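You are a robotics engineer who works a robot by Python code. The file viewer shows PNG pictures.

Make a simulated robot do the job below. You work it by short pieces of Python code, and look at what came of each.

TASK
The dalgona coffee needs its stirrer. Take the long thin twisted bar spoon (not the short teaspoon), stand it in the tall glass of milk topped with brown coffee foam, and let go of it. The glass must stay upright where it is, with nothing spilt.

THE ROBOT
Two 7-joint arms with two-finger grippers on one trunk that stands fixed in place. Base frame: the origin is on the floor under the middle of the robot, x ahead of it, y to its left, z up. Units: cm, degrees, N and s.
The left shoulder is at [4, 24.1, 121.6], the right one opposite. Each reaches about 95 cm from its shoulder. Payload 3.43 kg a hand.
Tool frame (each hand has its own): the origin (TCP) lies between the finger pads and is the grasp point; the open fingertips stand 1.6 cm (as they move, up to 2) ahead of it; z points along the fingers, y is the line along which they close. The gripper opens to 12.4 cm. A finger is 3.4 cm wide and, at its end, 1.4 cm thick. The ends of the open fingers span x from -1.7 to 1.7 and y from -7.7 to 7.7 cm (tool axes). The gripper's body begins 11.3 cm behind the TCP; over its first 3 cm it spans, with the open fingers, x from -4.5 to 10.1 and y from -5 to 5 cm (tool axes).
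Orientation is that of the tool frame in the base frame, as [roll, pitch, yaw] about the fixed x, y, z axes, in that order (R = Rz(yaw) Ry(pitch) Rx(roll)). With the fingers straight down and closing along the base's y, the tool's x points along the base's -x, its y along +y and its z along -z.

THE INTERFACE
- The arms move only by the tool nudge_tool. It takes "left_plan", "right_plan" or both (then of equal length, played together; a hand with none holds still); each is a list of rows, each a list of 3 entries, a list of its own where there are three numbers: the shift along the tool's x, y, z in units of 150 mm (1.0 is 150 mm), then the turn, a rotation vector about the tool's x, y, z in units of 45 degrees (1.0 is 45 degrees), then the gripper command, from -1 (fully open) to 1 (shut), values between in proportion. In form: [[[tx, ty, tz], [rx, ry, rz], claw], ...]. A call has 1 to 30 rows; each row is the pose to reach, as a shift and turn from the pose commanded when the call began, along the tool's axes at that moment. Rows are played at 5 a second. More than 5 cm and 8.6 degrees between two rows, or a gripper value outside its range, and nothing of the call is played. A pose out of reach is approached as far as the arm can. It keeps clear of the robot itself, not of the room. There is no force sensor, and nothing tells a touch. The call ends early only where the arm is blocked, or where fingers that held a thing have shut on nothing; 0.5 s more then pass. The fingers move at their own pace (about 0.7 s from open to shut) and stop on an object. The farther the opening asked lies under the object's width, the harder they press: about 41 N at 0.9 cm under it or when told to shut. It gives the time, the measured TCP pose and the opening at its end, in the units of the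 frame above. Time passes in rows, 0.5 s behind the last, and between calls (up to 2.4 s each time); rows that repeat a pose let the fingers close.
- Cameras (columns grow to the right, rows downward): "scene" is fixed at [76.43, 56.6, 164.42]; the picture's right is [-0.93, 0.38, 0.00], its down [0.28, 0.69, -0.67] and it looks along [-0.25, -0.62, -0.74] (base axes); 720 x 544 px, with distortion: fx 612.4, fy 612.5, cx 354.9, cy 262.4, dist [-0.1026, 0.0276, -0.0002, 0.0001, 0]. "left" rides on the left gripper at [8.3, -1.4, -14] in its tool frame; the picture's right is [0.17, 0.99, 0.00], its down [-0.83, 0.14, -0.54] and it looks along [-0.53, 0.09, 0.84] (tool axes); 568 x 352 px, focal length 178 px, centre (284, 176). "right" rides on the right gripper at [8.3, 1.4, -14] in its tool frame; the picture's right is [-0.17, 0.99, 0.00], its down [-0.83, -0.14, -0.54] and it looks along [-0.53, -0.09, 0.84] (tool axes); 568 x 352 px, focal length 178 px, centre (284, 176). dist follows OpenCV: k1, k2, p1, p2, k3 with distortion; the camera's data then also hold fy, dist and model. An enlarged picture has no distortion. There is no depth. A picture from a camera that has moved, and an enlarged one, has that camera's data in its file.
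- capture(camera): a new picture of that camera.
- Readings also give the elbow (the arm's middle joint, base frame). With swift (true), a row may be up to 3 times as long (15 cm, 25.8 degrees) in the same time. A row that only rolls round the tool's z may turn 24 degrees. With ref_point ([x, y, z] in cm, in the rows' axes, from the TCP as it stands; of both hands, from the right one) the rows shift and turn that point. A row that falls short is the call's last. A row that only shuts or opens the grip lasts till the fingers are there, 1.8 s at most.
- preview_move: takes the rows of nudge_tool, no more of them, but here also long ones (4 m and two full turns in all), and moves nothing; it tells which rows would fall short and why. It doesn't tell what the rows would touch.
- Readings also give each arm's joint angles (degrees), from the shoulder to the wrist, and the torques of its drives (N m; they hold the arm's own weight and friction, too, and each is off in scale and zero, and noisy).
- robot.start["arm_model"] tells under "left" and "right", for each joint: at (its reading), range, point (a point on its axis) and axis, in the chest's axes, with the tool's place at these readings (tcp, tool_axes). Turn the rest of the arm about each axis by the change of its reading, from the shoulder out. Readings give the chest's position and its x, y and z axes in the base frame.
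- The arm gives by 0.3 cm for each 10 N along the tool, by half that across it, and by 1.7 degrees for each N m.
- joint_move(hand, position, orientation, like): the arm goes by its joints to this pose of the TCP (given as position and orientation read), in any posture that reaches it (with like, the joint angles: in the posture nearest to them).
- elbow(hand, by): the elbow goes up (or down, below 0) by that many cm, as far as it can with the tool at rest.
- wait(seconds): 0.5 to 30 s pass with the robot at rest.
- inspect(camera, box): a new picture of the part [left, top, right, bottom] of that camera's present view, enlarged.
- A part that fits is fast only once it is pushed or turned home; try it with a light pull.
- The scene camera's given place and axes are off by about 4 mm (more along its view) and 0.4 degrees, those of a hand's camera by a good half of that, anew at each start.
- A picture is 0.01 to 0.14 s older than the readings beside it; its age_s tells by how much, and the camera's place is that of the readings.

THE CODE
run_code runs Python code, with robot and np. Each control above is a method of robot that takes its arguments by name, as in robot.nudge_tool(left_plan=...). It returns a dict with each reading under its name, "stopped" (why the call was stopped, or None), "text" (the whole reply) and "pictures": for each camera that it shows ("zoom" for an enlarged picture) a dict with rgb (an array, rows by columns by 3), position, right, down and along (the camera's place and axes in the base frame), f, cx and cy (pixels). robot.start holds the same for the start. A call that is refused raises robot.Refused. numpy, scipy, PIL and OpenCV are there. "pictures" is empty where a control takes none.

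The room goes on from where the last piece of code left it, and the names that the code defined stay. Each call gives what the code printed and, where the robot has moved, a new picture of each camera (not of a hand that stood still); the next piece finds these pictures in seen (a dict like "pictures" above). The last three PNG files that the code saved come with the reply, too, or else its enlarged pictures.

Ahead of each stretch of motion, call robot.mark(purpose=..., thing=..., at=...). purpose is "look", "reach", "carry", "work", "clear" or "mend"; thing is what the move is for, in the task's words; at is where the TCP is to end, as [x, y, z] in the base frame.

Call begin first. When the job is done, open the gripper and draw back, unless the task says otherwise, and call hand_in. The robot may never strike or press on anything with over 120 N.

Request:
begin()

```text
The code runs in /workdir/runs/start0.
time: 0.0
left_position: [30.99, 14.3, 119.17]
left_orientation: [180.0, -0.1, -175.9]
left_finger_gap: 12.41
left_joint angles: [110.7, 41.1, -68.9, 128.4, -104.4, 133.7, -130.1]
left_joint torques: [16.51, -1.22, 6.59, -3.51, -0.02, 0.03, 0.16]
left_elbow: [31.3, 45.86, 133.16]
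right_position: [32.75, -9.37, 119.66]
right_orientation: [179.9, -0.1, -176.1]
right_finger_gap: 12.4
right_joint angles: [112.6, 32.9, -72.7, 122.2, -104.1, 129.6, -134.6]
right_joint torques: [11.39, -2.82, 7.38, -6.03, -0.19, 0.08, -0.1]
right_elbow: [33.5, -41.69, 135.03]
chest position: [-0.04, 0.04, 121.62]
chest axes: [[1.0, 0.0, 0.0], [0.0, 1.0, 0.0], [0.0, 0.0, 1.0]]
at 0 s; pictures: scene, right, left
```

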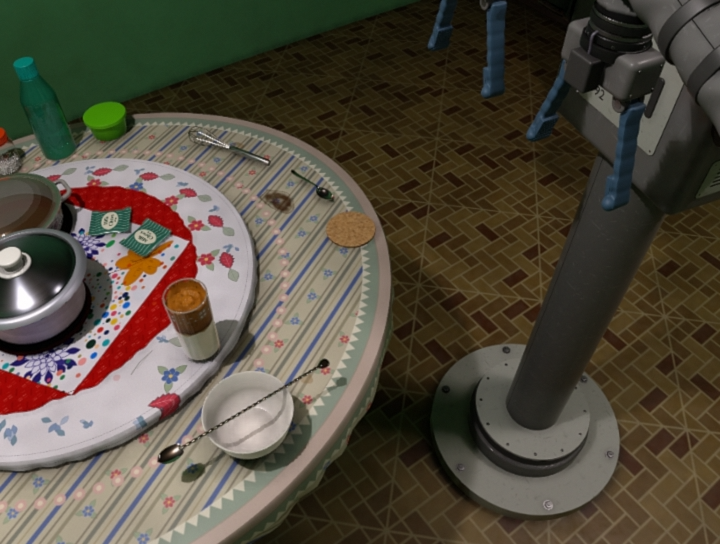

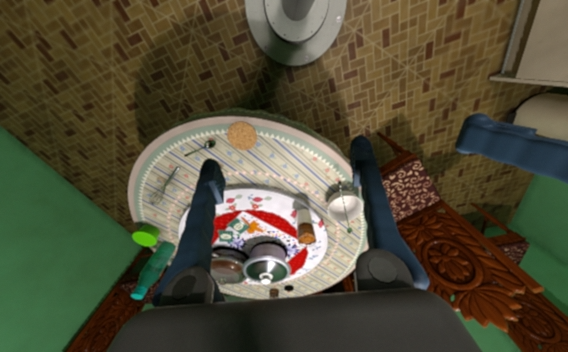

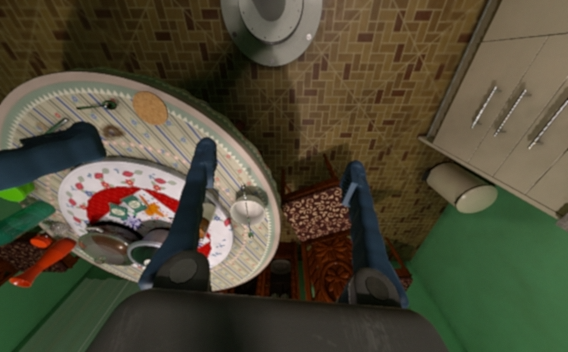

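```python
from PIL import Image
import cv2, json
S=robot.start
print({k:v for k,v in S.items() if k not in('pictures','text')})
for k,p in S['pictures'].items(): print(k,{a:b for a,b in p.items() if a!='rgb'})
z1=robot.inspect(camera='scene',box=[140,340,350,500])['pictures']['zoom']
z2=robot.inspect(camera='scene',box=[130,260,270,380])['pictures']['zoom']
z3=robot.inspect(camera='right',box=[280,165,380,255])['pictures']['zoom']
for z in (z1,z2,z3): print(z['rgb'].shape,{a:b for a,b in z.items() if a!='rgb'})
```

```text
{'stopped': None, 'time': 0.0, 'left_position': [30.99, 14.3, 119.17], 'left_orientation': [180.0, -0.1, -175.9], 'left_finger_gap': 12.41, 'left_joint angles': [110.7, 41.1, -68.9, 128.4, -104.4, 133.7, -130.1], 'left_joint torques': [16.51, -1.22, 6.59, -3.51, -0.02, 0.03, 0.16], 'left_elbow': [31.3, 45.86, 133.16], 'right_position': [32.75, -9.37, 119.66], 'right_orientation': [179.9, -0.1, -176.1], 'right_finger_gap': 12.4, 'right_joint angles': [112.6, 32.9, -72.7, 122.2, -104.1, 129.6, -134.6], 'right_joint torques': [11.39, -2.82, 7.38, -6.03, -0.19, 0.08, -0.1], 'right_elbow': [33.5, -41.69, 135.03], 'chest position': [-0.04, 0.04, 121.62], 'chest axes': [[1.0, 0.0, 0.0], [0.0, 1.0, 0.0], [0.0, 0.0, 1.0]], 'arm_model': {'left': {'at': [110.74, 41.12, -68.95, 128.45, -104.42, 133.65, -130.07], 'range': [[-66.0, 170.0], [-23.0, 147.0], [-147.0, 147.0], [2.0, 144.0], [-164.0, 164.0], [-164.0, 164.0], [-172.0, 172.0]], 'point': [[4.0, 16.83, 0.0], [4.0, 24.12, 0.0], [11.74, 31.35, 2.93], [31.2, 46.02, 11.5], [32.85, 36.04, 16.08], [30.86, 14.33, 22.13], [30.86, 14.33, 16.63]], 'axis': [[0.0, -1.0, 0.0], [-0.3542, 0.0, 0.9352], [-0.7045, -0.6576, -0.2668], [0.5515, -0.2706, -0.7891], [0.0882, 0.9595, -0.2674], [0.6209, 0.6036, 0.5002], [0.0, 0.0, 1.0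]], 'slides': [False, False, False, False, False, False, False], 'tcp': [30.86, 14.33, -2.37], 'tool_axes': [[-0.9974, -0.0718, 0.0], [-0.0718, 0.9974, 0.0], [0.0, 0.0, -1.0]]}, 'right': {'at': [112.57, 32.92, -72.67, 122.21, -104.05, 129.62, -134.63], 'range': [[-66.0, 170.0], [-23.0, 147.0], [-147.0, 147.0], [2.0, 144.0], [-164.0, 164.0], [-164.0, 164.0], [-172.0, 172.0]], 'point': [[4.0, -16.84, 0.0], [4.0, -24.13, 0.0], [12.52, -30.1, 3.54], [33.53, -41.53, 13.28], [35.07, -31.33, 17.37], [32.71, -9.43, 22.56], [32.7, -9.42, 17.06]], 'axis': [[0.0, -1.0, 0.0], [0.3839, 0.0, -0.9234], [0.7751, -0.5435, 0.3223], [-0.5159, -0.25, 0.8193], [-0.1045, 0.9677, 0.2294], [-0.658, 0.5641, -0.4989], [-0.0008, 0.0014, -1.0]], 'slides': [False, False, False, False, False, False, False], 'tcp': [32.69, -9.4, -1.94], 'tool_axes': [[-0.9975, -0.0704, 0.0007], [-0.0704, 0.9975, 0.0014], [-0.0008, 0.0014, -1.0]]}}}
scene {'position': array([ 76.43,  56.6 , 164.42]), 'right': array([-0.927 ,  0.3751,  0.    ]), 'down': array([ 0.2781,  0.6872, -0.6711]), 'along': array([-0.2517, -0.6221, -0.7414]), 'f': 612.4, 'cx': 354.9, 'cy': 262.4, 'fy': 612.5, 'dist': array([-1.026e-01,  2.760e-02, -2.000e-04,  1.000e-04,  0.000e+00]), 'model': 'radial', 'age_s': 0.066}
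right {'position': array([ 24.2 ,  -8.61, 133.65]), 'right': array([9.640e-02, 9.954e-01, 3.000e-04]), 'down': array([ 0.839 , -0.0814,  0.538 ]), 'along': array([ 0.5356, -0.0515, -0.843 ]), 'f': 177.9, 'cx': 284.0, 'cy': 176.0, 'age_s': 0.024}
left {'position': array([ 22.79,  12.4 , 133.12]), 'right': array([-2.369e-01,  9.715e-01, -8.000e-04]), 'down': array([0.8173, 0.1997, 0.5405]), 'along': array([ 0.5253,  0.1274, -0.8414]), 'f': 177.9, 'cx': 284.0, 'cy': 176.0, 'age_s': 0.045}
(546, 720, 3) {'position': array([ 76.43,  56.6 , 164.42]), 'right': array([-0.927 ,  0.3751,  0.    ]), 'down': array([ 0.2781,  0.6872, -0.6711]), 'along': array([-0.2517, -0.6221, -0.7414]), 'f': 2008.0, 'cx': 730.4, 'cy': -255.0, 'age_s': 0.066}
(546, 720, 3) {'position': array([ 76.43,  56.6 , 164.42]), 'right': array([-0.927 ,  0.3751,  0.    ]), 'down': array([ 0.2781,  0.6872, -0.6711]), 'along': array([-0.2517, -0.6221, -0.7414]), 'f': 2740.7, 'cx': 1062.5, 'cy': 10.5, 'age_s': 0.066}
(352, 568, 3) {'position': array([ 24.2 ,  -8.61, 133.65]), 'right': array([9.640e-02, 9.954e-01, 3.000e-04]), 'down': array([ 0.839 , -0.0814,  0.538 ]), 'along': array([ 0.5356, -0.0515, -0.843 ]), 'f': 695.9, 'cx': 104.1, 'cy': 43.0, 'age_s': 0.024}
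at 0 s; pictures: 002_zoom.png, 003_zoom.png, 004_zoom.png
```

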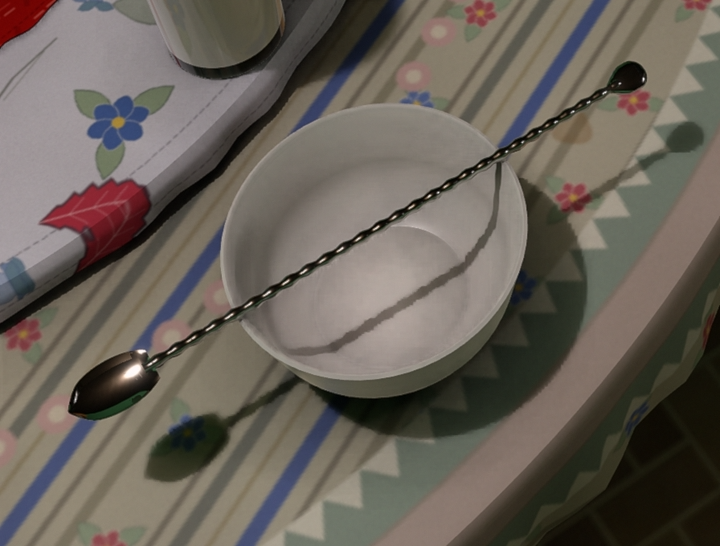

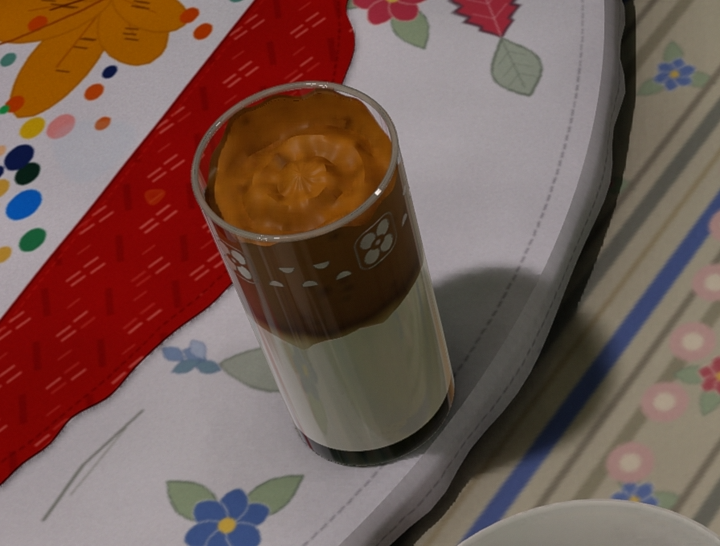

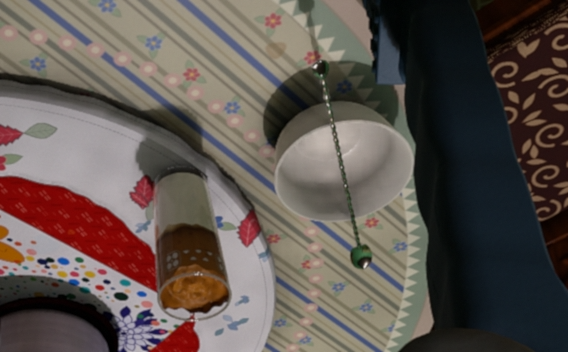

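```python
z4=robot.inspect(camera='left',box=[200,170,290,245])['pictures']['zoom']
z5=robot.inspect(camera='right',box=[285,200,330,250])['pictures']['zoom']
z6=robot.inspect(camera='right',box=[320,175,370,240])['pictures']['zoom']
for z in (z4,z5,z6): print(z['rgb'].shape,{a:b for a,b in z.items() if a!='rgb'})
for n,z in zip('456',(z4,z5,z6)):
    Image.fromarray(z['rgb']).resize((1136,704),Image.BICUBIC).save(f'z{n}.png')
```

```text
(352, 568, 3) {'position': array([ 22.79,  12.4 , 133.12]), 'right': array([-2.369e-01,  9.715e-01, -8.000e-04]), 'down': array([0.8173, 0.1997, 0.5405]), 'along': array([ 0.5253,  0.1274, -0.8414]), 'f': 835.1, 'cx': 467.0, 'cy': 28.2, 'age_s': 0.045}
(352, 568, 3) {'position': array([ 24.2 ,  -8.61, 133.65]), 'right': array([9.640e-02, 9.954e-01, 3.000e-04]), 'down': array([ 0.839 , -0.0814,  0.538 ]), 'along': array([ 0.5356, -0.0515, -0.843 ]), 'f': 1252.6, 'cx': 118.6, 'cy': -169.0, 'age_s': 0.024}
(352, 568, 3) {'position': array([ 24.2 ,  -8.61, 133.65]), 'right': array([9.640e-02, 9.954e-01, 3.000e-04]), 'down': array([ 0.839 , -0.0814,  0.538 ]), 'along': array([ 0.5356, -0.0515, -0.843 ]), 'f': 963.6, 'cx': -46.3, 'cy': 5.4, 'age_s': 0.024}
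at 0 s; pictures: z4.png, z5.png, z6.png
```

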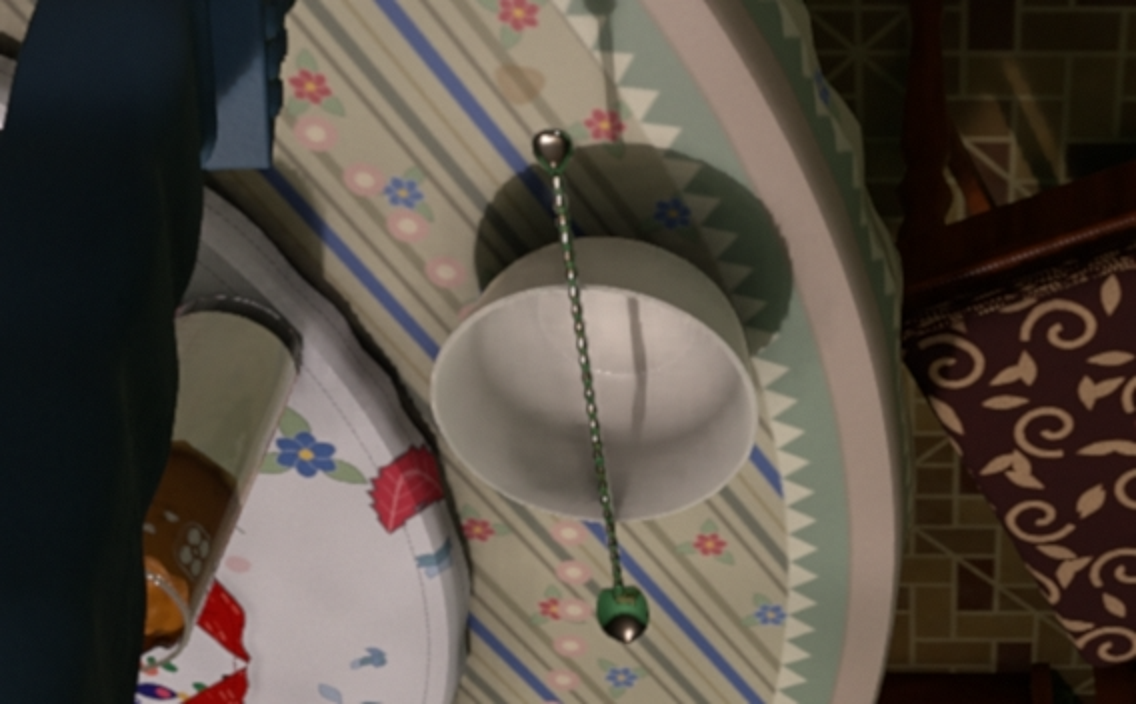

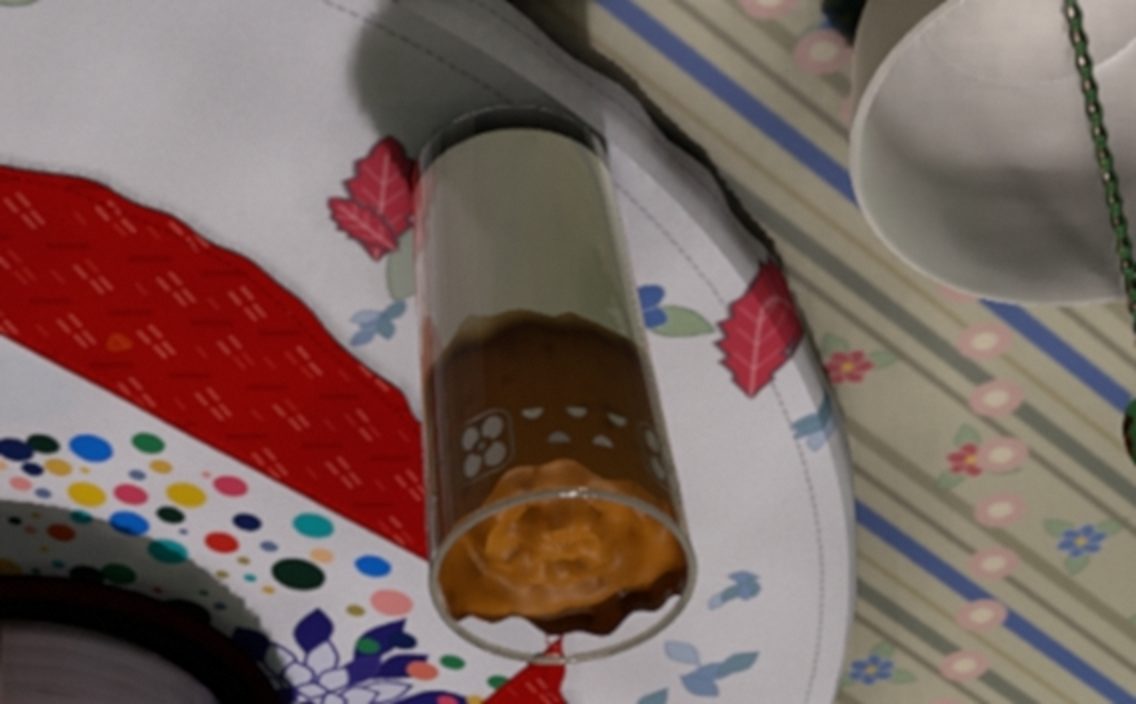

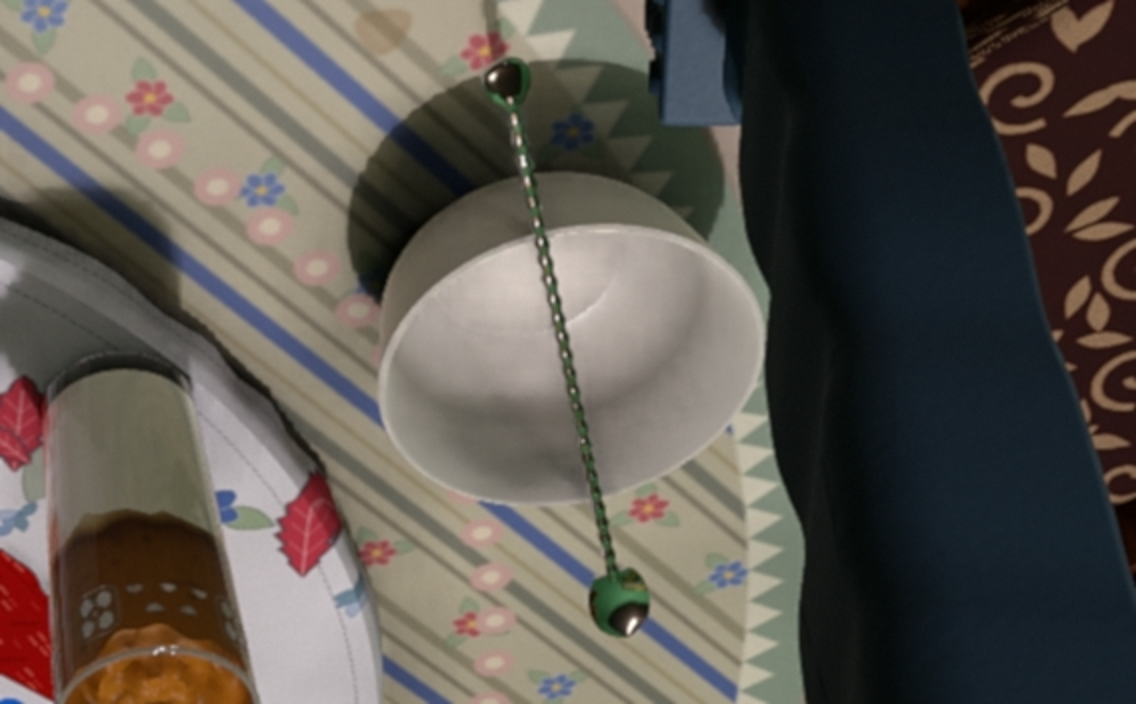

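```python
def ray(p,u,v,s=1):
    u=(u+0.5)/s-0.5 if s!=1 else u; v=(v+0.5)/s-0.5 if s!=1 else v
    x=(u-p['cx'])/p['f']; y=(v-p['cy'])/p.get('fy',p['f'])
    if 'dist' in p and p['dist'] is not None:
        K=np.array([[p['f'],0,p['cx']],[0,p['fy'],p['cy']],[0,0,1]])
        x,y=cv2.undistortPoints(np.array([[[u,v]]],float),K,np.array(p['dist']))[0,0]
    d=np.array(p['along'])+x*np.array(p['right'])+y*np.array(p['down'])
    return np.array(p['position'],float),d/np.linalg.norm(d)
def tri(*rs):
    A=np.zeros((3,3));b=np.zeros(3)
    for o,d in rs:
        M=np.eye(3)-np.outer(d,d);A+=M;b+=M@o
    P=np.linalg.solve(A,b)
    return P.round(2),[round(float(np.linalg.norm(np.cross(P-o,d))),2) for o,d in rs]
def atz(r,z):
    o,d=r;return o+d*(z-o[2])/d[2]
def proj(p,P):
    q=np.array(P,float)-p['position']
    x=q@p['right']/(q@p['along']);y=q@p['down']/(q@p['along'])
    if 'dist' in p:
        r2=x*x+y*y;k=1+p['dist'][0]*r2+p['dist'][1]*r2*r2;x=x*k;y=y*k
    return np.array([p['cx']+p['f']*x,p['cy']+p['f']*y]).T
print('knob',tri(ray(z1,629,76),ray(z4,551,148,2),ray(z6,507,82,2)))
print('neck',tri(ray(z1,150,364),ray(z4,619,588,2),ray(z6,612,572,2)))
print('tip',tri(ray(z1,69,410),ray(z4,627,641,2),ray(z6,626,636,2)))
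print('rim near',tri(ray(z1,502,153),ray(z4,573,287,2),ray(z6,540,233,2)))
print('rim far',tri(ray(z1,240,311),ray(z4,609,519,2),ray(z6,598,497,2)))
print('red flower',tri(ray(z1,573,197),ray(z4,604,124,2),ray(z6,484,50,2)))
print('red flower b',tri(ray(z1,634,102),ray(z4,519,12,2)))
print('blue flower mat',tri(ray(z1,118,122),ray(z4,306,454,2)))
print('glass top',tri(ray(z2,296,162),ray(z5,562,577,2)))
print('foam',tri(ray(z2,303,180),ray(z5,560,545,2)))
```

```text
knob (array([61.06,  6.91, 83.36]), [0.53, 0.29, 0.36])
neck (array([84.89, 12.65, 83.03]), [0.57, 0.3, 0.4])
tip (array([88.41, 13.5 , 83.15]), [0.58, 0.32, 0.33])
rim near (array([67.8 ,  8.51, 83.02]), [0.62, 0.28, 0.47])
rim far (array([80.75, 11.67, 82.94]), [0.61, 0.26, 0.4])
red flower (array([64.66,  8.15, 76.39]), [0.57, 0.32, 0.4])
red flower b (array([60.19,  4.17, 76.61]), [0.39, 0.39])
blue flower mat (array([84.42, -2.47, 79.24]), [0.5, 0.5])
glass top (array([78.29, -5.91, 93.16]), [0.47, 0.47])
foam (array([78.25, -5.87, 92.24]), [0.48, 0.48])
at 0 s; pictures: none, as the robot has not moved
```

```python
from scipy.spatial.transform import Rotation as Rot, Slerp
from scipy.optimize import least_squares
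def RM(o): return Rot.from_euler('xyz',o,degrees=True).as_matrix()
def EU(R): return Rot.from_matrix(R).as_euler('xyz',degrees=True)
Z=np.array([0,0,1.])
def hd(yaw): return np.array([np.cos(np.radians(yaw)),np.sin(np.radians(yaw)),0])
def Rgrasp(yaw,al):
    d=hd(yaw);a=np.radians(al)
    z=np.cos(a)*d-np.sin(a)*Z; x=-np.sin(a)*d-np.cos(a)*Z
    return np.c_[x,np.cross(z,x),z]
def Rfin(yaw,down):
    h=hd(yaw);a=np.radians(down)
    z=np.cos(a)*h-np.sin(a)*Z; x=np.sin(a)*h+np.cos(a)*Z
    return np.c_[x,np.cross(z,x),z]
def row(p0,R0,p,R,g):
    return [list(map(float,R0.T@(np.array(p)-p0)/15)),list(map(float,Rot.from_matrix(R0.T@R).as_rotvec(degrees=True)/45)),float(g)]
AM=S['arm_model'];CH=np.array(S['chest position'])
def fk(h,q):
    m=AM[h];R=np.eye(3);t=np.zeros(3);pts=[]
    for i in range(7):
        a=np.array(m['axis'][i]);a/=np.linalg.norm(a);p=np.array(m['point'][i])
        pts.append(R@p+t+CH)
        Ri=Rot.from_rotvec(a*np.radians(q[i]-m['at'][i])).as_matrix()
        t=R@(p-Ri@p)+t;R=R@Ri
    return R@np.array(m['tcp'])+t+CH,R@np.array(m['tool_axes']).T,pts
def ik(h,p,R,q0):
    rg=np.array(AM[h]['range'])
    def f(q):
        pp,RR,_=fk(h,q)
        return np.r_[pp-p,Rot.from_matrix(R.T@RR).as_rotvec(degrees=True)*0.5,(q-q0)*0.01]
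    r=least_squares(f,np.clip(q0,rg[:,0]+1.01,rg[:,1]-1.01),bounds=(rg[:,0]+1,rg[:,1]-1))
    return r.x,np.linalg.norm(r.fun[:6])
def seg(pa,Ra,pb,Rb,n):
    sl=Slerp([0,1],Rot.from_matrix([Ra,Rb]))
    return [(pa+(pb-pa)*t,sl(t).as_matrix()) for t in np.linspace(0,1,n+1)[1:]]
G=np.array([64.8,7.8,83.1]);GL=np.array([78.3,-5.9,93.2])
for h,yaws in(('left',(-30,-45,-55)),('right',(30,45,60))):
  p0=np.array(S[h+'_position']);R0=RM(S[h+'_orientation'])
  for al in (90,75,60):
    for yw in yaws:
        Rg=Rgrasp(13.6,al);Rf=Rfin(yw,90-al)
        pa=GL+[0,0,28];pf=np.array([78.3,-5.9,104.5])+5*hd(yw)
        path=seg(p0,R0,G,Rg,8)+seg(G,Rg,G+[0,0,15],Rg,3)+seg(G+[0,0,15],Rg,pa,Rf,16)+seg(pa,Rf,pf,Rfin(yw,102-al),5)
        q=np.array(S[h+'_joint angles'],float);es=[];qs=[]
        for p,R in path:
            q,e=ik(h,p,R,q);es.append(e);qs.append(q)
        print(h,al,yw,'err',round(max(es),2),int(np.argmax(es)),qs[7].round(0),qs[26].round(0),qs[-1].round(0),np.abs(np.diff(qs,axis=0)).max().round(0))
```

```text
left 90 -30 err 2.51 26 [  77.   12.  -91.   57. -128.   96. -150.] [  56.    5.  -33.   81. -163.   42.   -3.] [  56.    2.  -43.   62. -163.   33.    4.] 18.0
left 90 -45 err 0.01 7 [  77.   12.  -91.   57. -128.   96. -150.] [  56.    3.  -26.   78. -140.   45.  -30.] [  55.   -2.  -30.   58. -134.   39.  -41.] 18.0
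left 90 -55 err 0.01 7 [  77.   12.  -91.   57. -128.   96. -150.] [  61.    7.  -30.   69. -114.   46.  -48.] [  60.    0.  -34.   49. -110.   44.  -63.] 18.0
left 75 -30 err 0.07 26 [  76.   18.  -92.   75. -143.   91. -132.] [  75.   14.  -57.   81. -163.   57.   19.] [  70.    5.  -61.   59. -156.   48.   12.] 30.0
left 75 -45 err 0.01 26 [  76.   18.  -92.   75. -143.   91. -132.] [  65.    5.  -31.   75. -148.   63.  -25.] [  63.   -2.  -35.   53. -146.   56.  -33.] 13.0
left 75 -55 err 0.01 26 [  76.   18.  -92.   75. -143.   91. -132.] [  69.    7.  -32.   66. -129.   63.  -41.] [  67.   -1.  -37.   45. -128.   58.  -52.] 13.0
left 60 -30 err 0.01 26 [  75.   20.  -97.   86. -160.   89. -117.] [  78.    5.  -46.   71. -163.   80.   -3.] [  74.   -5.  -47.   44. -159.   69.  -11.] 14.0
left 60 -45 err 0.01 31 [  75.   20.  -97.   86. -160.   89. -117.] [  76.    4.  -35.   65. -151.   80.  -28.] [  75.   -7.  -38.   38. -149.   70.  -37.] 11.0
left 60 -55 err 0.02 31 [  75.   20.  -97.   86. -160.   89. -117.] [  79.    4.  -36.   57. -137.   79.  -43.] [  79.   -8.  -39.   27. -136.   70.  -55.] 11.0
right 90 30 err 1.49 10 [  85.  -13. -117.   35.  -95.   83. -171.] [ 104.   34. -111.   91.   -9.  -31.  -51.] [  92.   24. -115.   73.  -13.  -23.  -51.] 27.0
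right 90 45 err 1.49 10 [  85.  -13. -117.   35.  -95.   83. -171.] [ 88.  38. -87.  82. -45.   2. -48.] [ 78.  27. -87.  65. -49.   9. -55.] 27.0
right 90 60 err 6.18 26 [  85.  -13. -117.   35.  -95.   83. -171.] [  89.    5.  -57.    3.  -57.   84. -114.] [  79.    0.  -59.    3.  -59.   71. -113.] 27.0
right 75 30 err 0.01 7 [  77.   -1.  -95.   58. -134.   82. -154.] [  60.   15.  -28.   88. -163.   69.  -12.] [  56.    9.  -33.   70. -161.   61.  -17.] 16.0
right 75 45 err 0.01 7 [  77.   -1.  -95.   58. -134.   82. -154.] [  65.   20.  -32.   79. -132.   63.  -30.] [  62.   13.  -38.   62. -132.   58.  -38.] 16.0
right 75 60 err 0.01 7 [  77.   -1.  -95.   58. -134.   82. -154.] [  72.   21.  -37.   63. -105.   67.  -58.] [  68.   13.  -44.   49. -108.   64.  -66.] 16.0
right 60 30 err 0.01 7 [  75.    6.  -97.   75. -151.   75. -134.] [  72.   15.  -35.   80. -160.   86.  -16.] [  68.    7.  -39.   59. -160.   77.  -21.] 13.0
right 60 45 err 0.01 7 [  75.    6.  -97.   75. -151.   75. -134.] [  75.   18.  -36.   71. -138.   81.  -34.] [  71.    9.  -42.   52. -140.   75.  -40.] 13.0
right 60 60 err 0.01 31 [  75.    6.  -97.   75. -151.   75. -134.] [  81.   18.  -40.   55. -118.   83.  -58.] [  77.    8.  -47.   38. -122.   78.  -65.] 13.0
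at 0 s; pictures: none, as the robot has not moved
```

```python
h='left'
p0=np.array(S['left_position']);R0=RM(S['left_orientation'])
for al,yw in ((75,-50),(75,-45),(80,-50)):
    Rg=Rgrasp(13.6,al);Rf=Rfin(yw,90-al)
    pa=GL+[0,0,28];pf=np.array([78.3,-5.9,104.5])+5*hd(yw)
    W=[(G-8*Rg[:,2],Rg),(G,Rg),(G+[0,0,12],Rg),(pa,Rf),(np.array([78.3,-5.9,106]),Rf),(pf,Rfin(yw,102-al))]
    r=robot.preview_move(left_plan=[row(p0,R0,p,R,0) for p,R in W])
    print(al,yw,r['text'])
```

```text
75 -50 every row is in reach
75 -45 every row is in reach
80 -50 every row is in reach
at 0 s; pictures: scene
```

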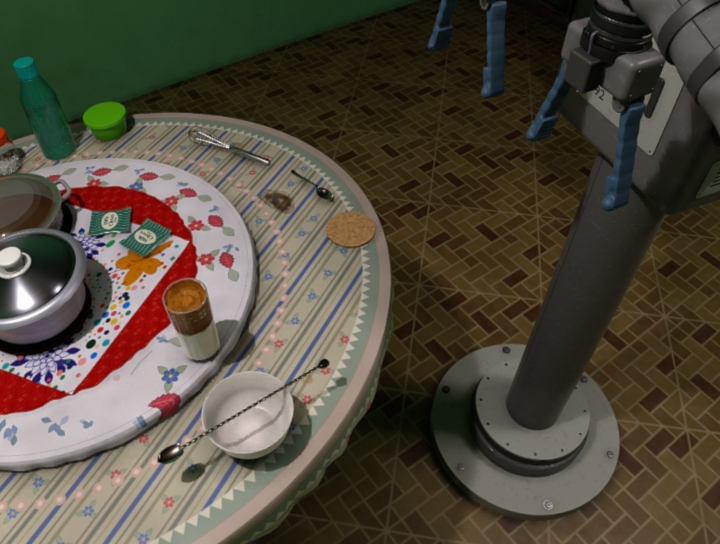

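```python
cmd={'p':np.array(S['left_position'],float),'R':RM(S['left_orientation']),'g':-1.0}
def claw(w): return 1-2*w/12.4
def ease(n,a=0.25):
    t=np.linspace(0,1,n+1)[1:];v=1/(1-a)
    return np.where(t<a,v*t*t/(2*a),np.where(t>1-a,1-v*(1-t)**2/(2*a),v*(t-a/2)))
def check(path):
    P=[cmd['p']]+[w[0] for w in path];Rs=[cmd['R']]+[w[1] for w in path]
    return max(np.linalg.norm(b-a) for a,b in zip(P,P[1:])),max(np.degrees(Rot.from_matrix(a.T@b).magnitude()) for a,b in zip(Rs,Rs[1:]))
def rows(path): return [row(cmd['p'],cmd['R'],*w) for w in path]
log=[]
def play(path):
    print('steps',check(path))
    r=robot.nudge_tool(left_plan=rows(path))
    cmd['p'],cmd['R'],cmd['g']=np.array(path[-1][0]),path[-1][1],path[-1][2]
    log.append(r)
    print('stopped',r['stopped'],{k:v for k,v in r.items() if k.startswith('left') or k=='time'})
    print('cmd',cmd['p'].round(2),EU(cmd['R']).round(1))
    return r
def line(p,R,g,n,via=None):
    sl=Slerp([0,1],Rot.from_matrix([cmd['R'],R]));a=cmd['p'];out=[]
    for t in np.clip(ease(n),0,1):
        pp=a+(p-a)*t if via is None else (1-t)**2*a+2*t*(1-t)*via+t*t*p
        out.append((pp,sl(t).as_matrix(),cmd['g']+(g-cmd['g'])*t))
    return out
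Rg=Rgrasp(13.6,75)
pre=G-7*Rg[:,2]
path=line(pre,Rg,claw(4.5),17,via=pre-17*Rg[:,2]-8*hd(0))
print(check(path),robot.preview_move(left_plan=rows(path))['text'])
robot.mark(purpose='reach',thing='long twisted bar spoon',at=G.tolist())
r=play(path)
```

```text
(np.float64(3.6867063765071593), np.float64(1.398052778799598)) every row is in reach
steps (np.float64(3.6867063765071593), np.float64(1.398052778799598))
stopped None {'time': 4.0, 'left_position': [62.86, 7.41, 89.97], 'left_orientation': [-180.0, 15.0, -166.4], 'left_finger_gap': 4.49, 'left_joint angles': [83.5, 20.6, -93.1, 83.5, -139.7, 96.9, -130.5], 'left_joint torques': [25.8, 0.71, 10.17, 1.19, -0.32, -0.25, 0.17], 'left_elbow': [39.25, 34.35, 117.23], "left joints allow a turn about the tool's z of": [50.0, -310.0]}
cmd [63.04  7.37 89.86] [-180.    15.  -166.4]
at 4 s; pictures: scene, left
```

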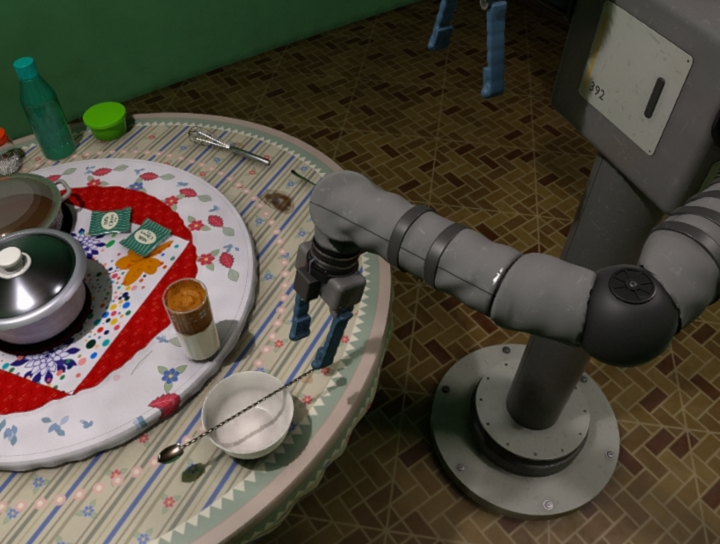

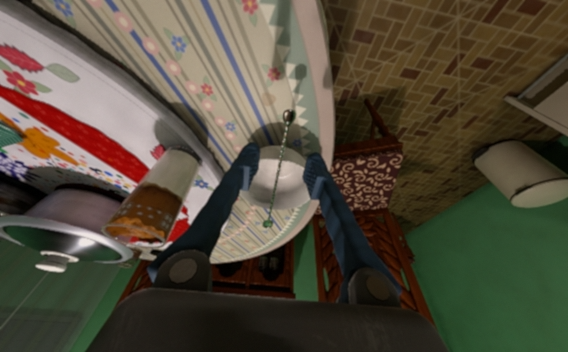

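```python
y1=robot.inspect(camera='left',box=[200,95,360,240])['pictures']['zoom']
y2=robot.inspect(camera='left',box=[90,135,220,260])['pictures']['zoom']
y3=robot.inspect(camera='scene',box=[250,300,380,410])['pictures']['zoom']
def sv(z,n,s=2):
    im=Image.fromarray(z['rgb']);im.resize((im.width*s,im.height*s),Image.BICUBIC).save(n+'.png')
sv(y1,'y1');sv(y2,'y2');sv(y3,'y3',1)
for z in (y1,y2,y3): print({a:b for a,b in z.items() if a!='rgb'})
```

```text
{'position': array([ 51.97,   3.35, 101.17]), 'right': array([-0.3877,  0.9208, -0.0429]), 'down': array([0.6103, 0.2912, 0.7367]), 'along': array([ 0.6909,  0.2594, -0.6749]), 'f': 431.9, 'cx': 293.7, 'cy': 196.6, 'age_s': 0.05}
{'position': array([ 51.97,   3.35, 101.17]), 'right': array([-0.3877,  0.9208, -0.0429]), 'down': array([0.6103, 0.2912, 0.7367]), 'along': array([ 0.6909,  0.2594, -0.6749]), 'f': 501.0, 'cx': 647.3, 'cy': 115.5, 'age_s': 0.05}
{'position': array([ 76.43,  56.6 , 164.42]), 'right': array([-0.927 ,  0.3751,  0.    ]), 'down': array([ 0.2781,  0.6872, -0.6711]), 'along': array([-0.2517, -0.6221, -0.7414]), 'f': 3005.0, 'cx': 557.7, 'cy': -184.5, 'age_s': 0.037}
at 4 s; pictures: y1.png, y2.png, y3.png
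```

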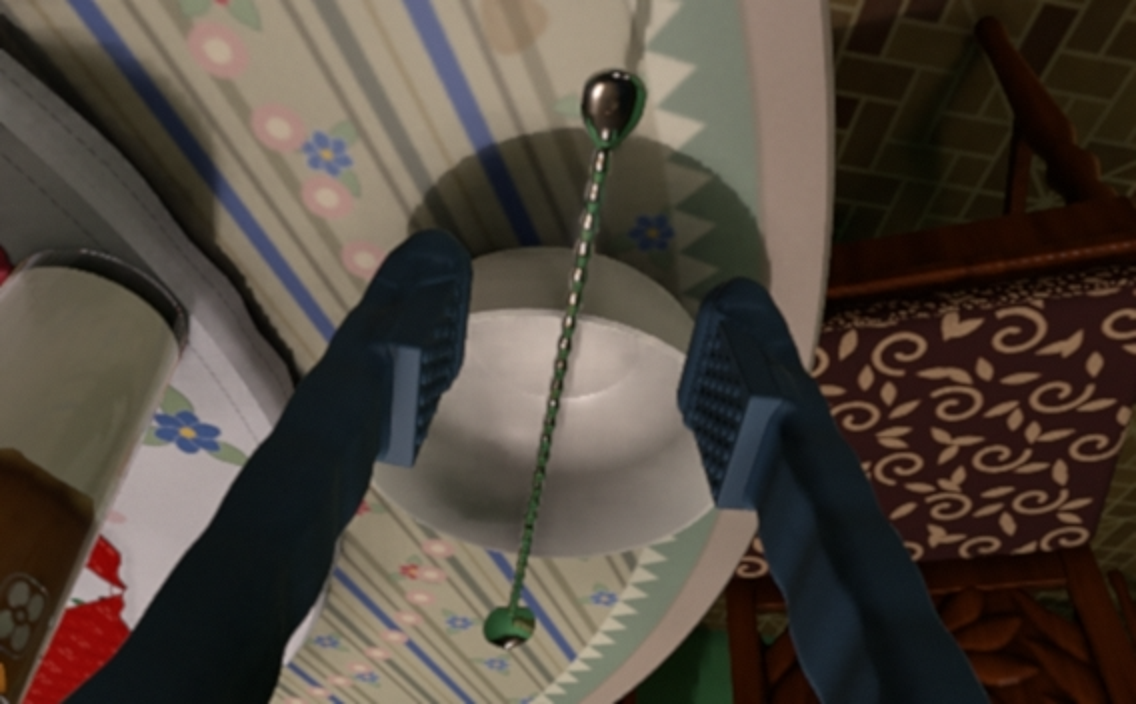

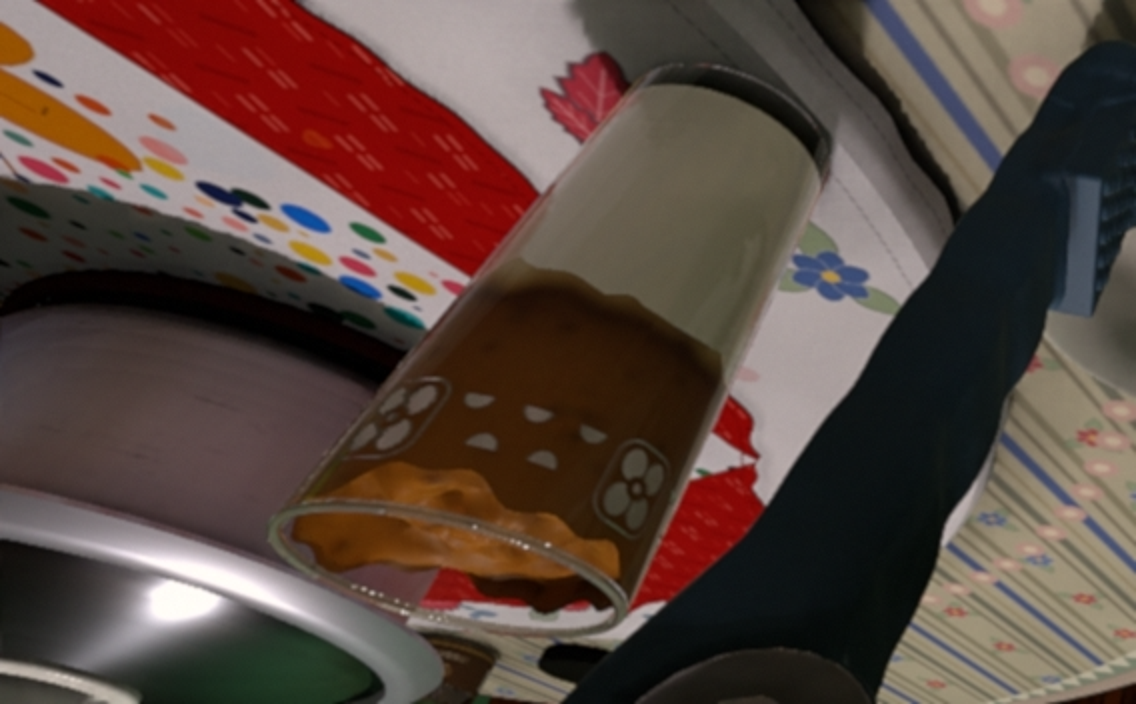

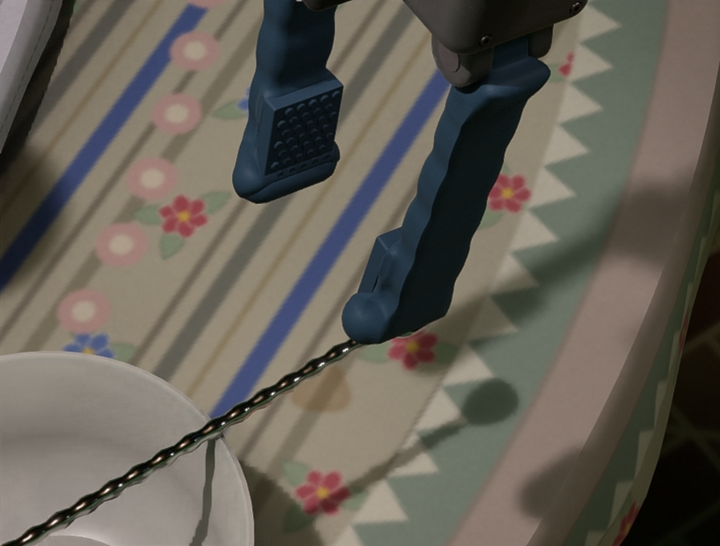

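```python
for z in (z1,z2,y3): z['cam']='scene'
for z in (z3,z5,z6): z['cam']='right'
for z in (z4,y1,y2): z['cam']='left'
OBS={
'knob':[(z1,629,76,1),(z4,551,148,2),(z6,507,82,2),(y1,613,103,2)],
'kneck':[(z1,610,88,1),(z4,555,172,2),(z6,513,106,2),(y1,604,148,2)],
'neck':[(z1,150,364,1),(z4,619,588,2),(z6,612,572,2),(y1,513,610,2)],
'tip':[(z1,69,410,1),(z4,627,641,2),(z6,626,636,2),(y1,507,648,2)],
'rimn':[(z1,502,153,1),(z4,573,287,2),(z6,540,233,2),(y1,571,318,2)],
'rimf':[(z1,240,311,1),(z4,609,519,2),(z6,598,497,2),(y1,523,555,2)],
'bA':[(z4,672,213,2),(z6,572,131,2),(y1,652,233,2)],
'bB':[(z4,403,192,2),(z6,262,190,2),(y1,328,154,2),(y3,89,350,1)],
'bM':[(z1,118,122,1),(z4,306,454,2),(y1,188,432,2),(y2,830,276,2)],
'r1':[(y3,322,493,1),(z1,573,197,1),(z4,604,124,2),(z6,484,50,2)],
'r2':[(y3,183,216,1),(z1,480,13,1),(z4,310,87,2),(z6,150,98,2)],
'r3':[(z1,634,102,1),(z4,519,12,2)],
'bF':[(z4,770,614,2),(z6,728,574,2),(z5,1081,541,2),(y1,604,599,2)],
'bF2':[(z4,621,677,2),(z6,556,686,2),(z5,872,669,2),(y1,497,665,2)],
'gfl':[(z2,376,243,1),(y2,637,488,2),(z4,193,549,2)],
'spot':[(z2,155,197,1),(y2,317,139,2),(z5,119,343,2)],
}
Pm=np.array(r['left_position']);Rm=RM(r['left_orientation'])
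# pad corners: (sign x, sign y)
PAD=[(y1,421,349,2,1,-1,Pm,Rm),(y1,412,465,2,-1,-1,Pm,Rm),(y1,750,398,2,1,1,Pm,Rm),(y1,718,507,2,-1,1,Pm,Rm),(y3,272,110,1,-1,-1,Pm,Rm),(y3,342,82,1,1,-1,Pm,Rm),(y3,377,238,1,-1,1,Pm,Rm)]
CAMS=['scene','left','right']
def corr(p,c):
    c=c[CAMS.index(p['cam'])]
    M=np.c_[p['right'],p['down'],p['along']]
    M2=M@Rot.from_rotvec(np.radians(c[3:])).as_matrix()
    q=dict(p);q['position']=p['position']+M@c[:3];q['right'],q['down'],q['along']=M2.T
    return q
def px(u,v,s): return (np.array([u,v])+0.5)/s-0.5
def BA():
    names=list(OBS)
    x0=np.r_[np.zeros(18),[1.2,2.25,-1.2],np.concatenate([tri(*[ray(*o) for o in OBS[n]])[0] for n in names])]
    sig=np.array([[.35,.35,.6,.35,.35,.35],[.2]*6,[.2]*6])
    def f(x):
        c=x[:18].reshape(3,6);res=[(c/sig).ravel()]
        for i,n in enumerate(names):
            for p,u,v,s in OBS[n]:
                res.append((proj(corr(p,c),x[21+3*i:24+3*i])-px(u,v,s))/(1.3 if n[0] in 'brs' and n[:3]!='rim' else 2.0))
        for p,u,v,s,sx,sy,Pm_,Rm_ in PAD:
            res.append((proj(corr(p,c),Pm_+Rm_@(x[18:21]*[sx,sy,1]))-px(u,v,s))/(1.5 if p['cam']!='scene' else 4))
        return np.concatenate(res)
    o=least_squares(f,x0)
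    print('rms',np.sqrt(np.mean(o.fun**2)).round(2),'max',np.abs(o.fun).max().round(2));print(o.x[:18].reshape(3,6).round(2),o.x[18:21].round(2))
    return o.x[:18].reshape(3,6),{n:o.x[21+3*i:24+3*i] for i,n in enumerate(names)}
C,PT=BA()
for n in PT: print(n,PT[n].round(2),(Rm.T@(PT[n]-Pm)).round(2))
d=PT['neck']-PT['knob'];print(np.degrees(np.arctan2(d[1],d[0])),np.linalg.norm(PT['tip']-PT['knob']))
```

```text
rms 7.88 max 38.15
[[-0.33  0.33  2.56 -0.05  0.49 -0.5 ]
 [ 0.26  0.43 -0.1  -0.21 -0.27  0.37]
 [-1.25  1.49  0.76  0.29  1.73 -1.86]] [ 1.12  2.58 -2.85]
knob [60.88  7.25 84.35] [3.35 0.31 4.92]
kneck [61.91  7.52 84.36] [2.32 0.34 5.19]
neck [83.67 13.1  84.39] [-19.39   0.64  10.97]
tip [87.02 13.97 84.56] [-22.77   0.69  11.7 ]
rimn [67.34  8.88 84.14] [-3.03  0.37  6.85]
rimf [79.75 12.08 84.21] [-15.43   0.57  10.1 ]
bA [68.03 11.9  77.79] [-2.72  3.15 13.34]
bB [69.63  0.94 77.86] [-1.76 -7.88 13.  ]
bM [83.21 -1.82 80.14] [-14.47 -13.75  14.05]
r1 [64.25  8.56 77.67] [ 1.61  0.79 12.3 ]
r2 [65.24 -3.06 77.75] [  3.3  -10.74  11.76]
r3 [59.81  4.7  77.73] [ 6.64 -1.92 10.89]
bF [104.33  21.96  70.22] [-37.13   4.39  30.39]
bF2 [109.23  14.19  72.42] [-40.53  -4.31  29.03]
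gfl [75.84 -2.35 91.82] [-10.44 -12.54   0.89]
spot [ 82.94 -16.49  80.69] [-11.02 -27.96  12.56]
14.399883889657119 26.99179493930085
at 4 s; pictures: none, as the robot has not moved
```

```python
OBS['bF']=[(z4,770,614,2),(z6,728,574,2),(y1,604,599,2)]
OBS['bF2']=[(z4,621,677,2),(z6,556,686,2),(z5,1081,541,2),(y1,458,622,2)]
OBS['bF3']=[(z5,872,669,2),(y1,327,641,2),(y2,991,519,2)]
C,PT=BA()
for n in PT: print(n,PT[n].round(2),(Rm.T@(PT[n]-Pm)).round(2),[ (proj(corr(p,C),PT[n])-px(u,v,s)).round(1).tolist() for p,u,v,s in OBS[n]])
d=PT['neck']-PT['knob'];print(np.degrees(np.arctan2(d[1],d[0])),np.linalg.norm(PT['tip']-PT['knob']))
```

```text
rms 0.31 max 1.29
[[ 0.11  0.26  0.06 -0.45  0.14 -0.15]
 [ 0.18 -0.11 -0.11  0.1  -0.03  0.04]
 [ 0.04  0.12  0.08 -0.01  0.04  0.01]] [ 1.19  2.75 -1.77]
knob [61.23  7.22 82.68] [3.46 0.2  6.62] [[-0.3, -0.4], [0.2, -0.5], [-0.2, -0.7], [0.2, 0.7]]
kneck [62.31  7.5  82.69] [2.38 0.22 6.9 ] [[-0.8, -0.4], [0.2, -0.4], [-0.0, 0.7], [0.9, -0.6]]
neck [85.11 13.01 82.53] [-20.24   0.21  13.12] [[-0.3, -0.3], [0.0, -0.4], [0.7, 0.2], [-0.1, -0.6]]
tip [88.64 13.86 82.66] [-23.77   0.2   13.94] [[0.0, 0.1], [-0.3, 0.5], [0.6, -0.8], [-1.0, 0.1]]
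rimn [68.02  8.85 82.45] [-3.22  0.19  8.65] [[0.8, 0.4], [0.5, -0.0], [-0.4, 1.6], [-0.5, -0.6]]
rimf [81.   12.01 82.4 ] [-16.11   0.2   12.15] [[0.3, 0.2], [0.3, 0.5], [-0.8, -0.1], [0.0, 0.3]]
bA [68.87 11.98 75.66] [-2.98  3.03 15.61] [[0.0, -0.3], [-0.0, 0.2], [0.1, 0.1]]
bB [70.46  0.5  75.75] [-1.88 -8.5  15.23] [[-0.7, 0.0], [0.0, 0.2], [-0.7, 0.4], [0.5, 0.5]]
bM [84.55 -2.23 78.36] [-15.17 -14.47  16.08] [[0.0, 0.1], [-0.5, -0.3], [-0.2, 0.2], [0.4, 0.2]]
r1 [64.88  8.5  75.66] [ 1.56  0.59 14.4 ] [[-0.0, -0.4], [-0.1, 0.5], [0.2, -0.2], [0.1, -0.0]]
r2 [65.87 -3.6  75.67] [  3.37 -11.41  13.9 ] [[0.1, 0.3], [0.1, -0.2], [-0.3, -0.4], [0.0, 0.6]]
r3 [60.22  4.48 75.63] [ 6.86 -2.22 13.01] [[-0.3, -0.3], [0.7, -0.3]]
bF [93.96 20.99 75.56] [-28.55   5.89  22.57] [[-0.1, 0.3], [0.2, -0.2], [-0.2, -0.2]]
bF2 [101.18  14.17  75.35] [-33.73  -2.44  24.17] [[-0.0, 0.3], [0.1, 0.2], [-0.2, -0.4], [0.2, 0.1]]
gfl [76.74 -2.73 90.7 ] [-10.92 -13.12   2.17] [[-0.0, -0.3], [0.0, -0.5], [0.5, 0.7]]
spot [ 84.39 -18.09  78.5 ] [-11.45 -29.84  14.94] [[-0.2, -0.2], [0.1, 0.1], [0.2, -0.4]]
bF3 [107.81   7.06  75.37] [-38.34 -10.91  25.39] [[-0.2, -0.1], [-0.3, 0.3], [0.4, -0.0]]
13.626619943720435 28.19609080023652
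at 4 s; pictures: none, as the robot has not moved
```

```python
y4=robot.inspect(camera='left',box=[230,138,340,205])['pictures']['zoom'];y4['cam']='left'
y5=robot.inspect(camera='scene',box=[270,290,370,380])['pictures']['zoom'];y5['cam']='scene'
y6=robot.capture(camera='right')['pictures']['right'];y6['cam']='right'
u=proj(y6,Pm);print(u)
y7=robot.inspect(camera='right',box=[int(u[0])-40,int(u[1])-20,int(u[0])+50,int(u[1])+38])['pictures']['zoom'];y7['cam']='right'
sv(y4,'y4');sv(y5,'y5');sv(y7,'y7')
```

```text
[345.6734459  199.93718856]
at 4 s; pictures: y4.png, y5.png, y7.png
```

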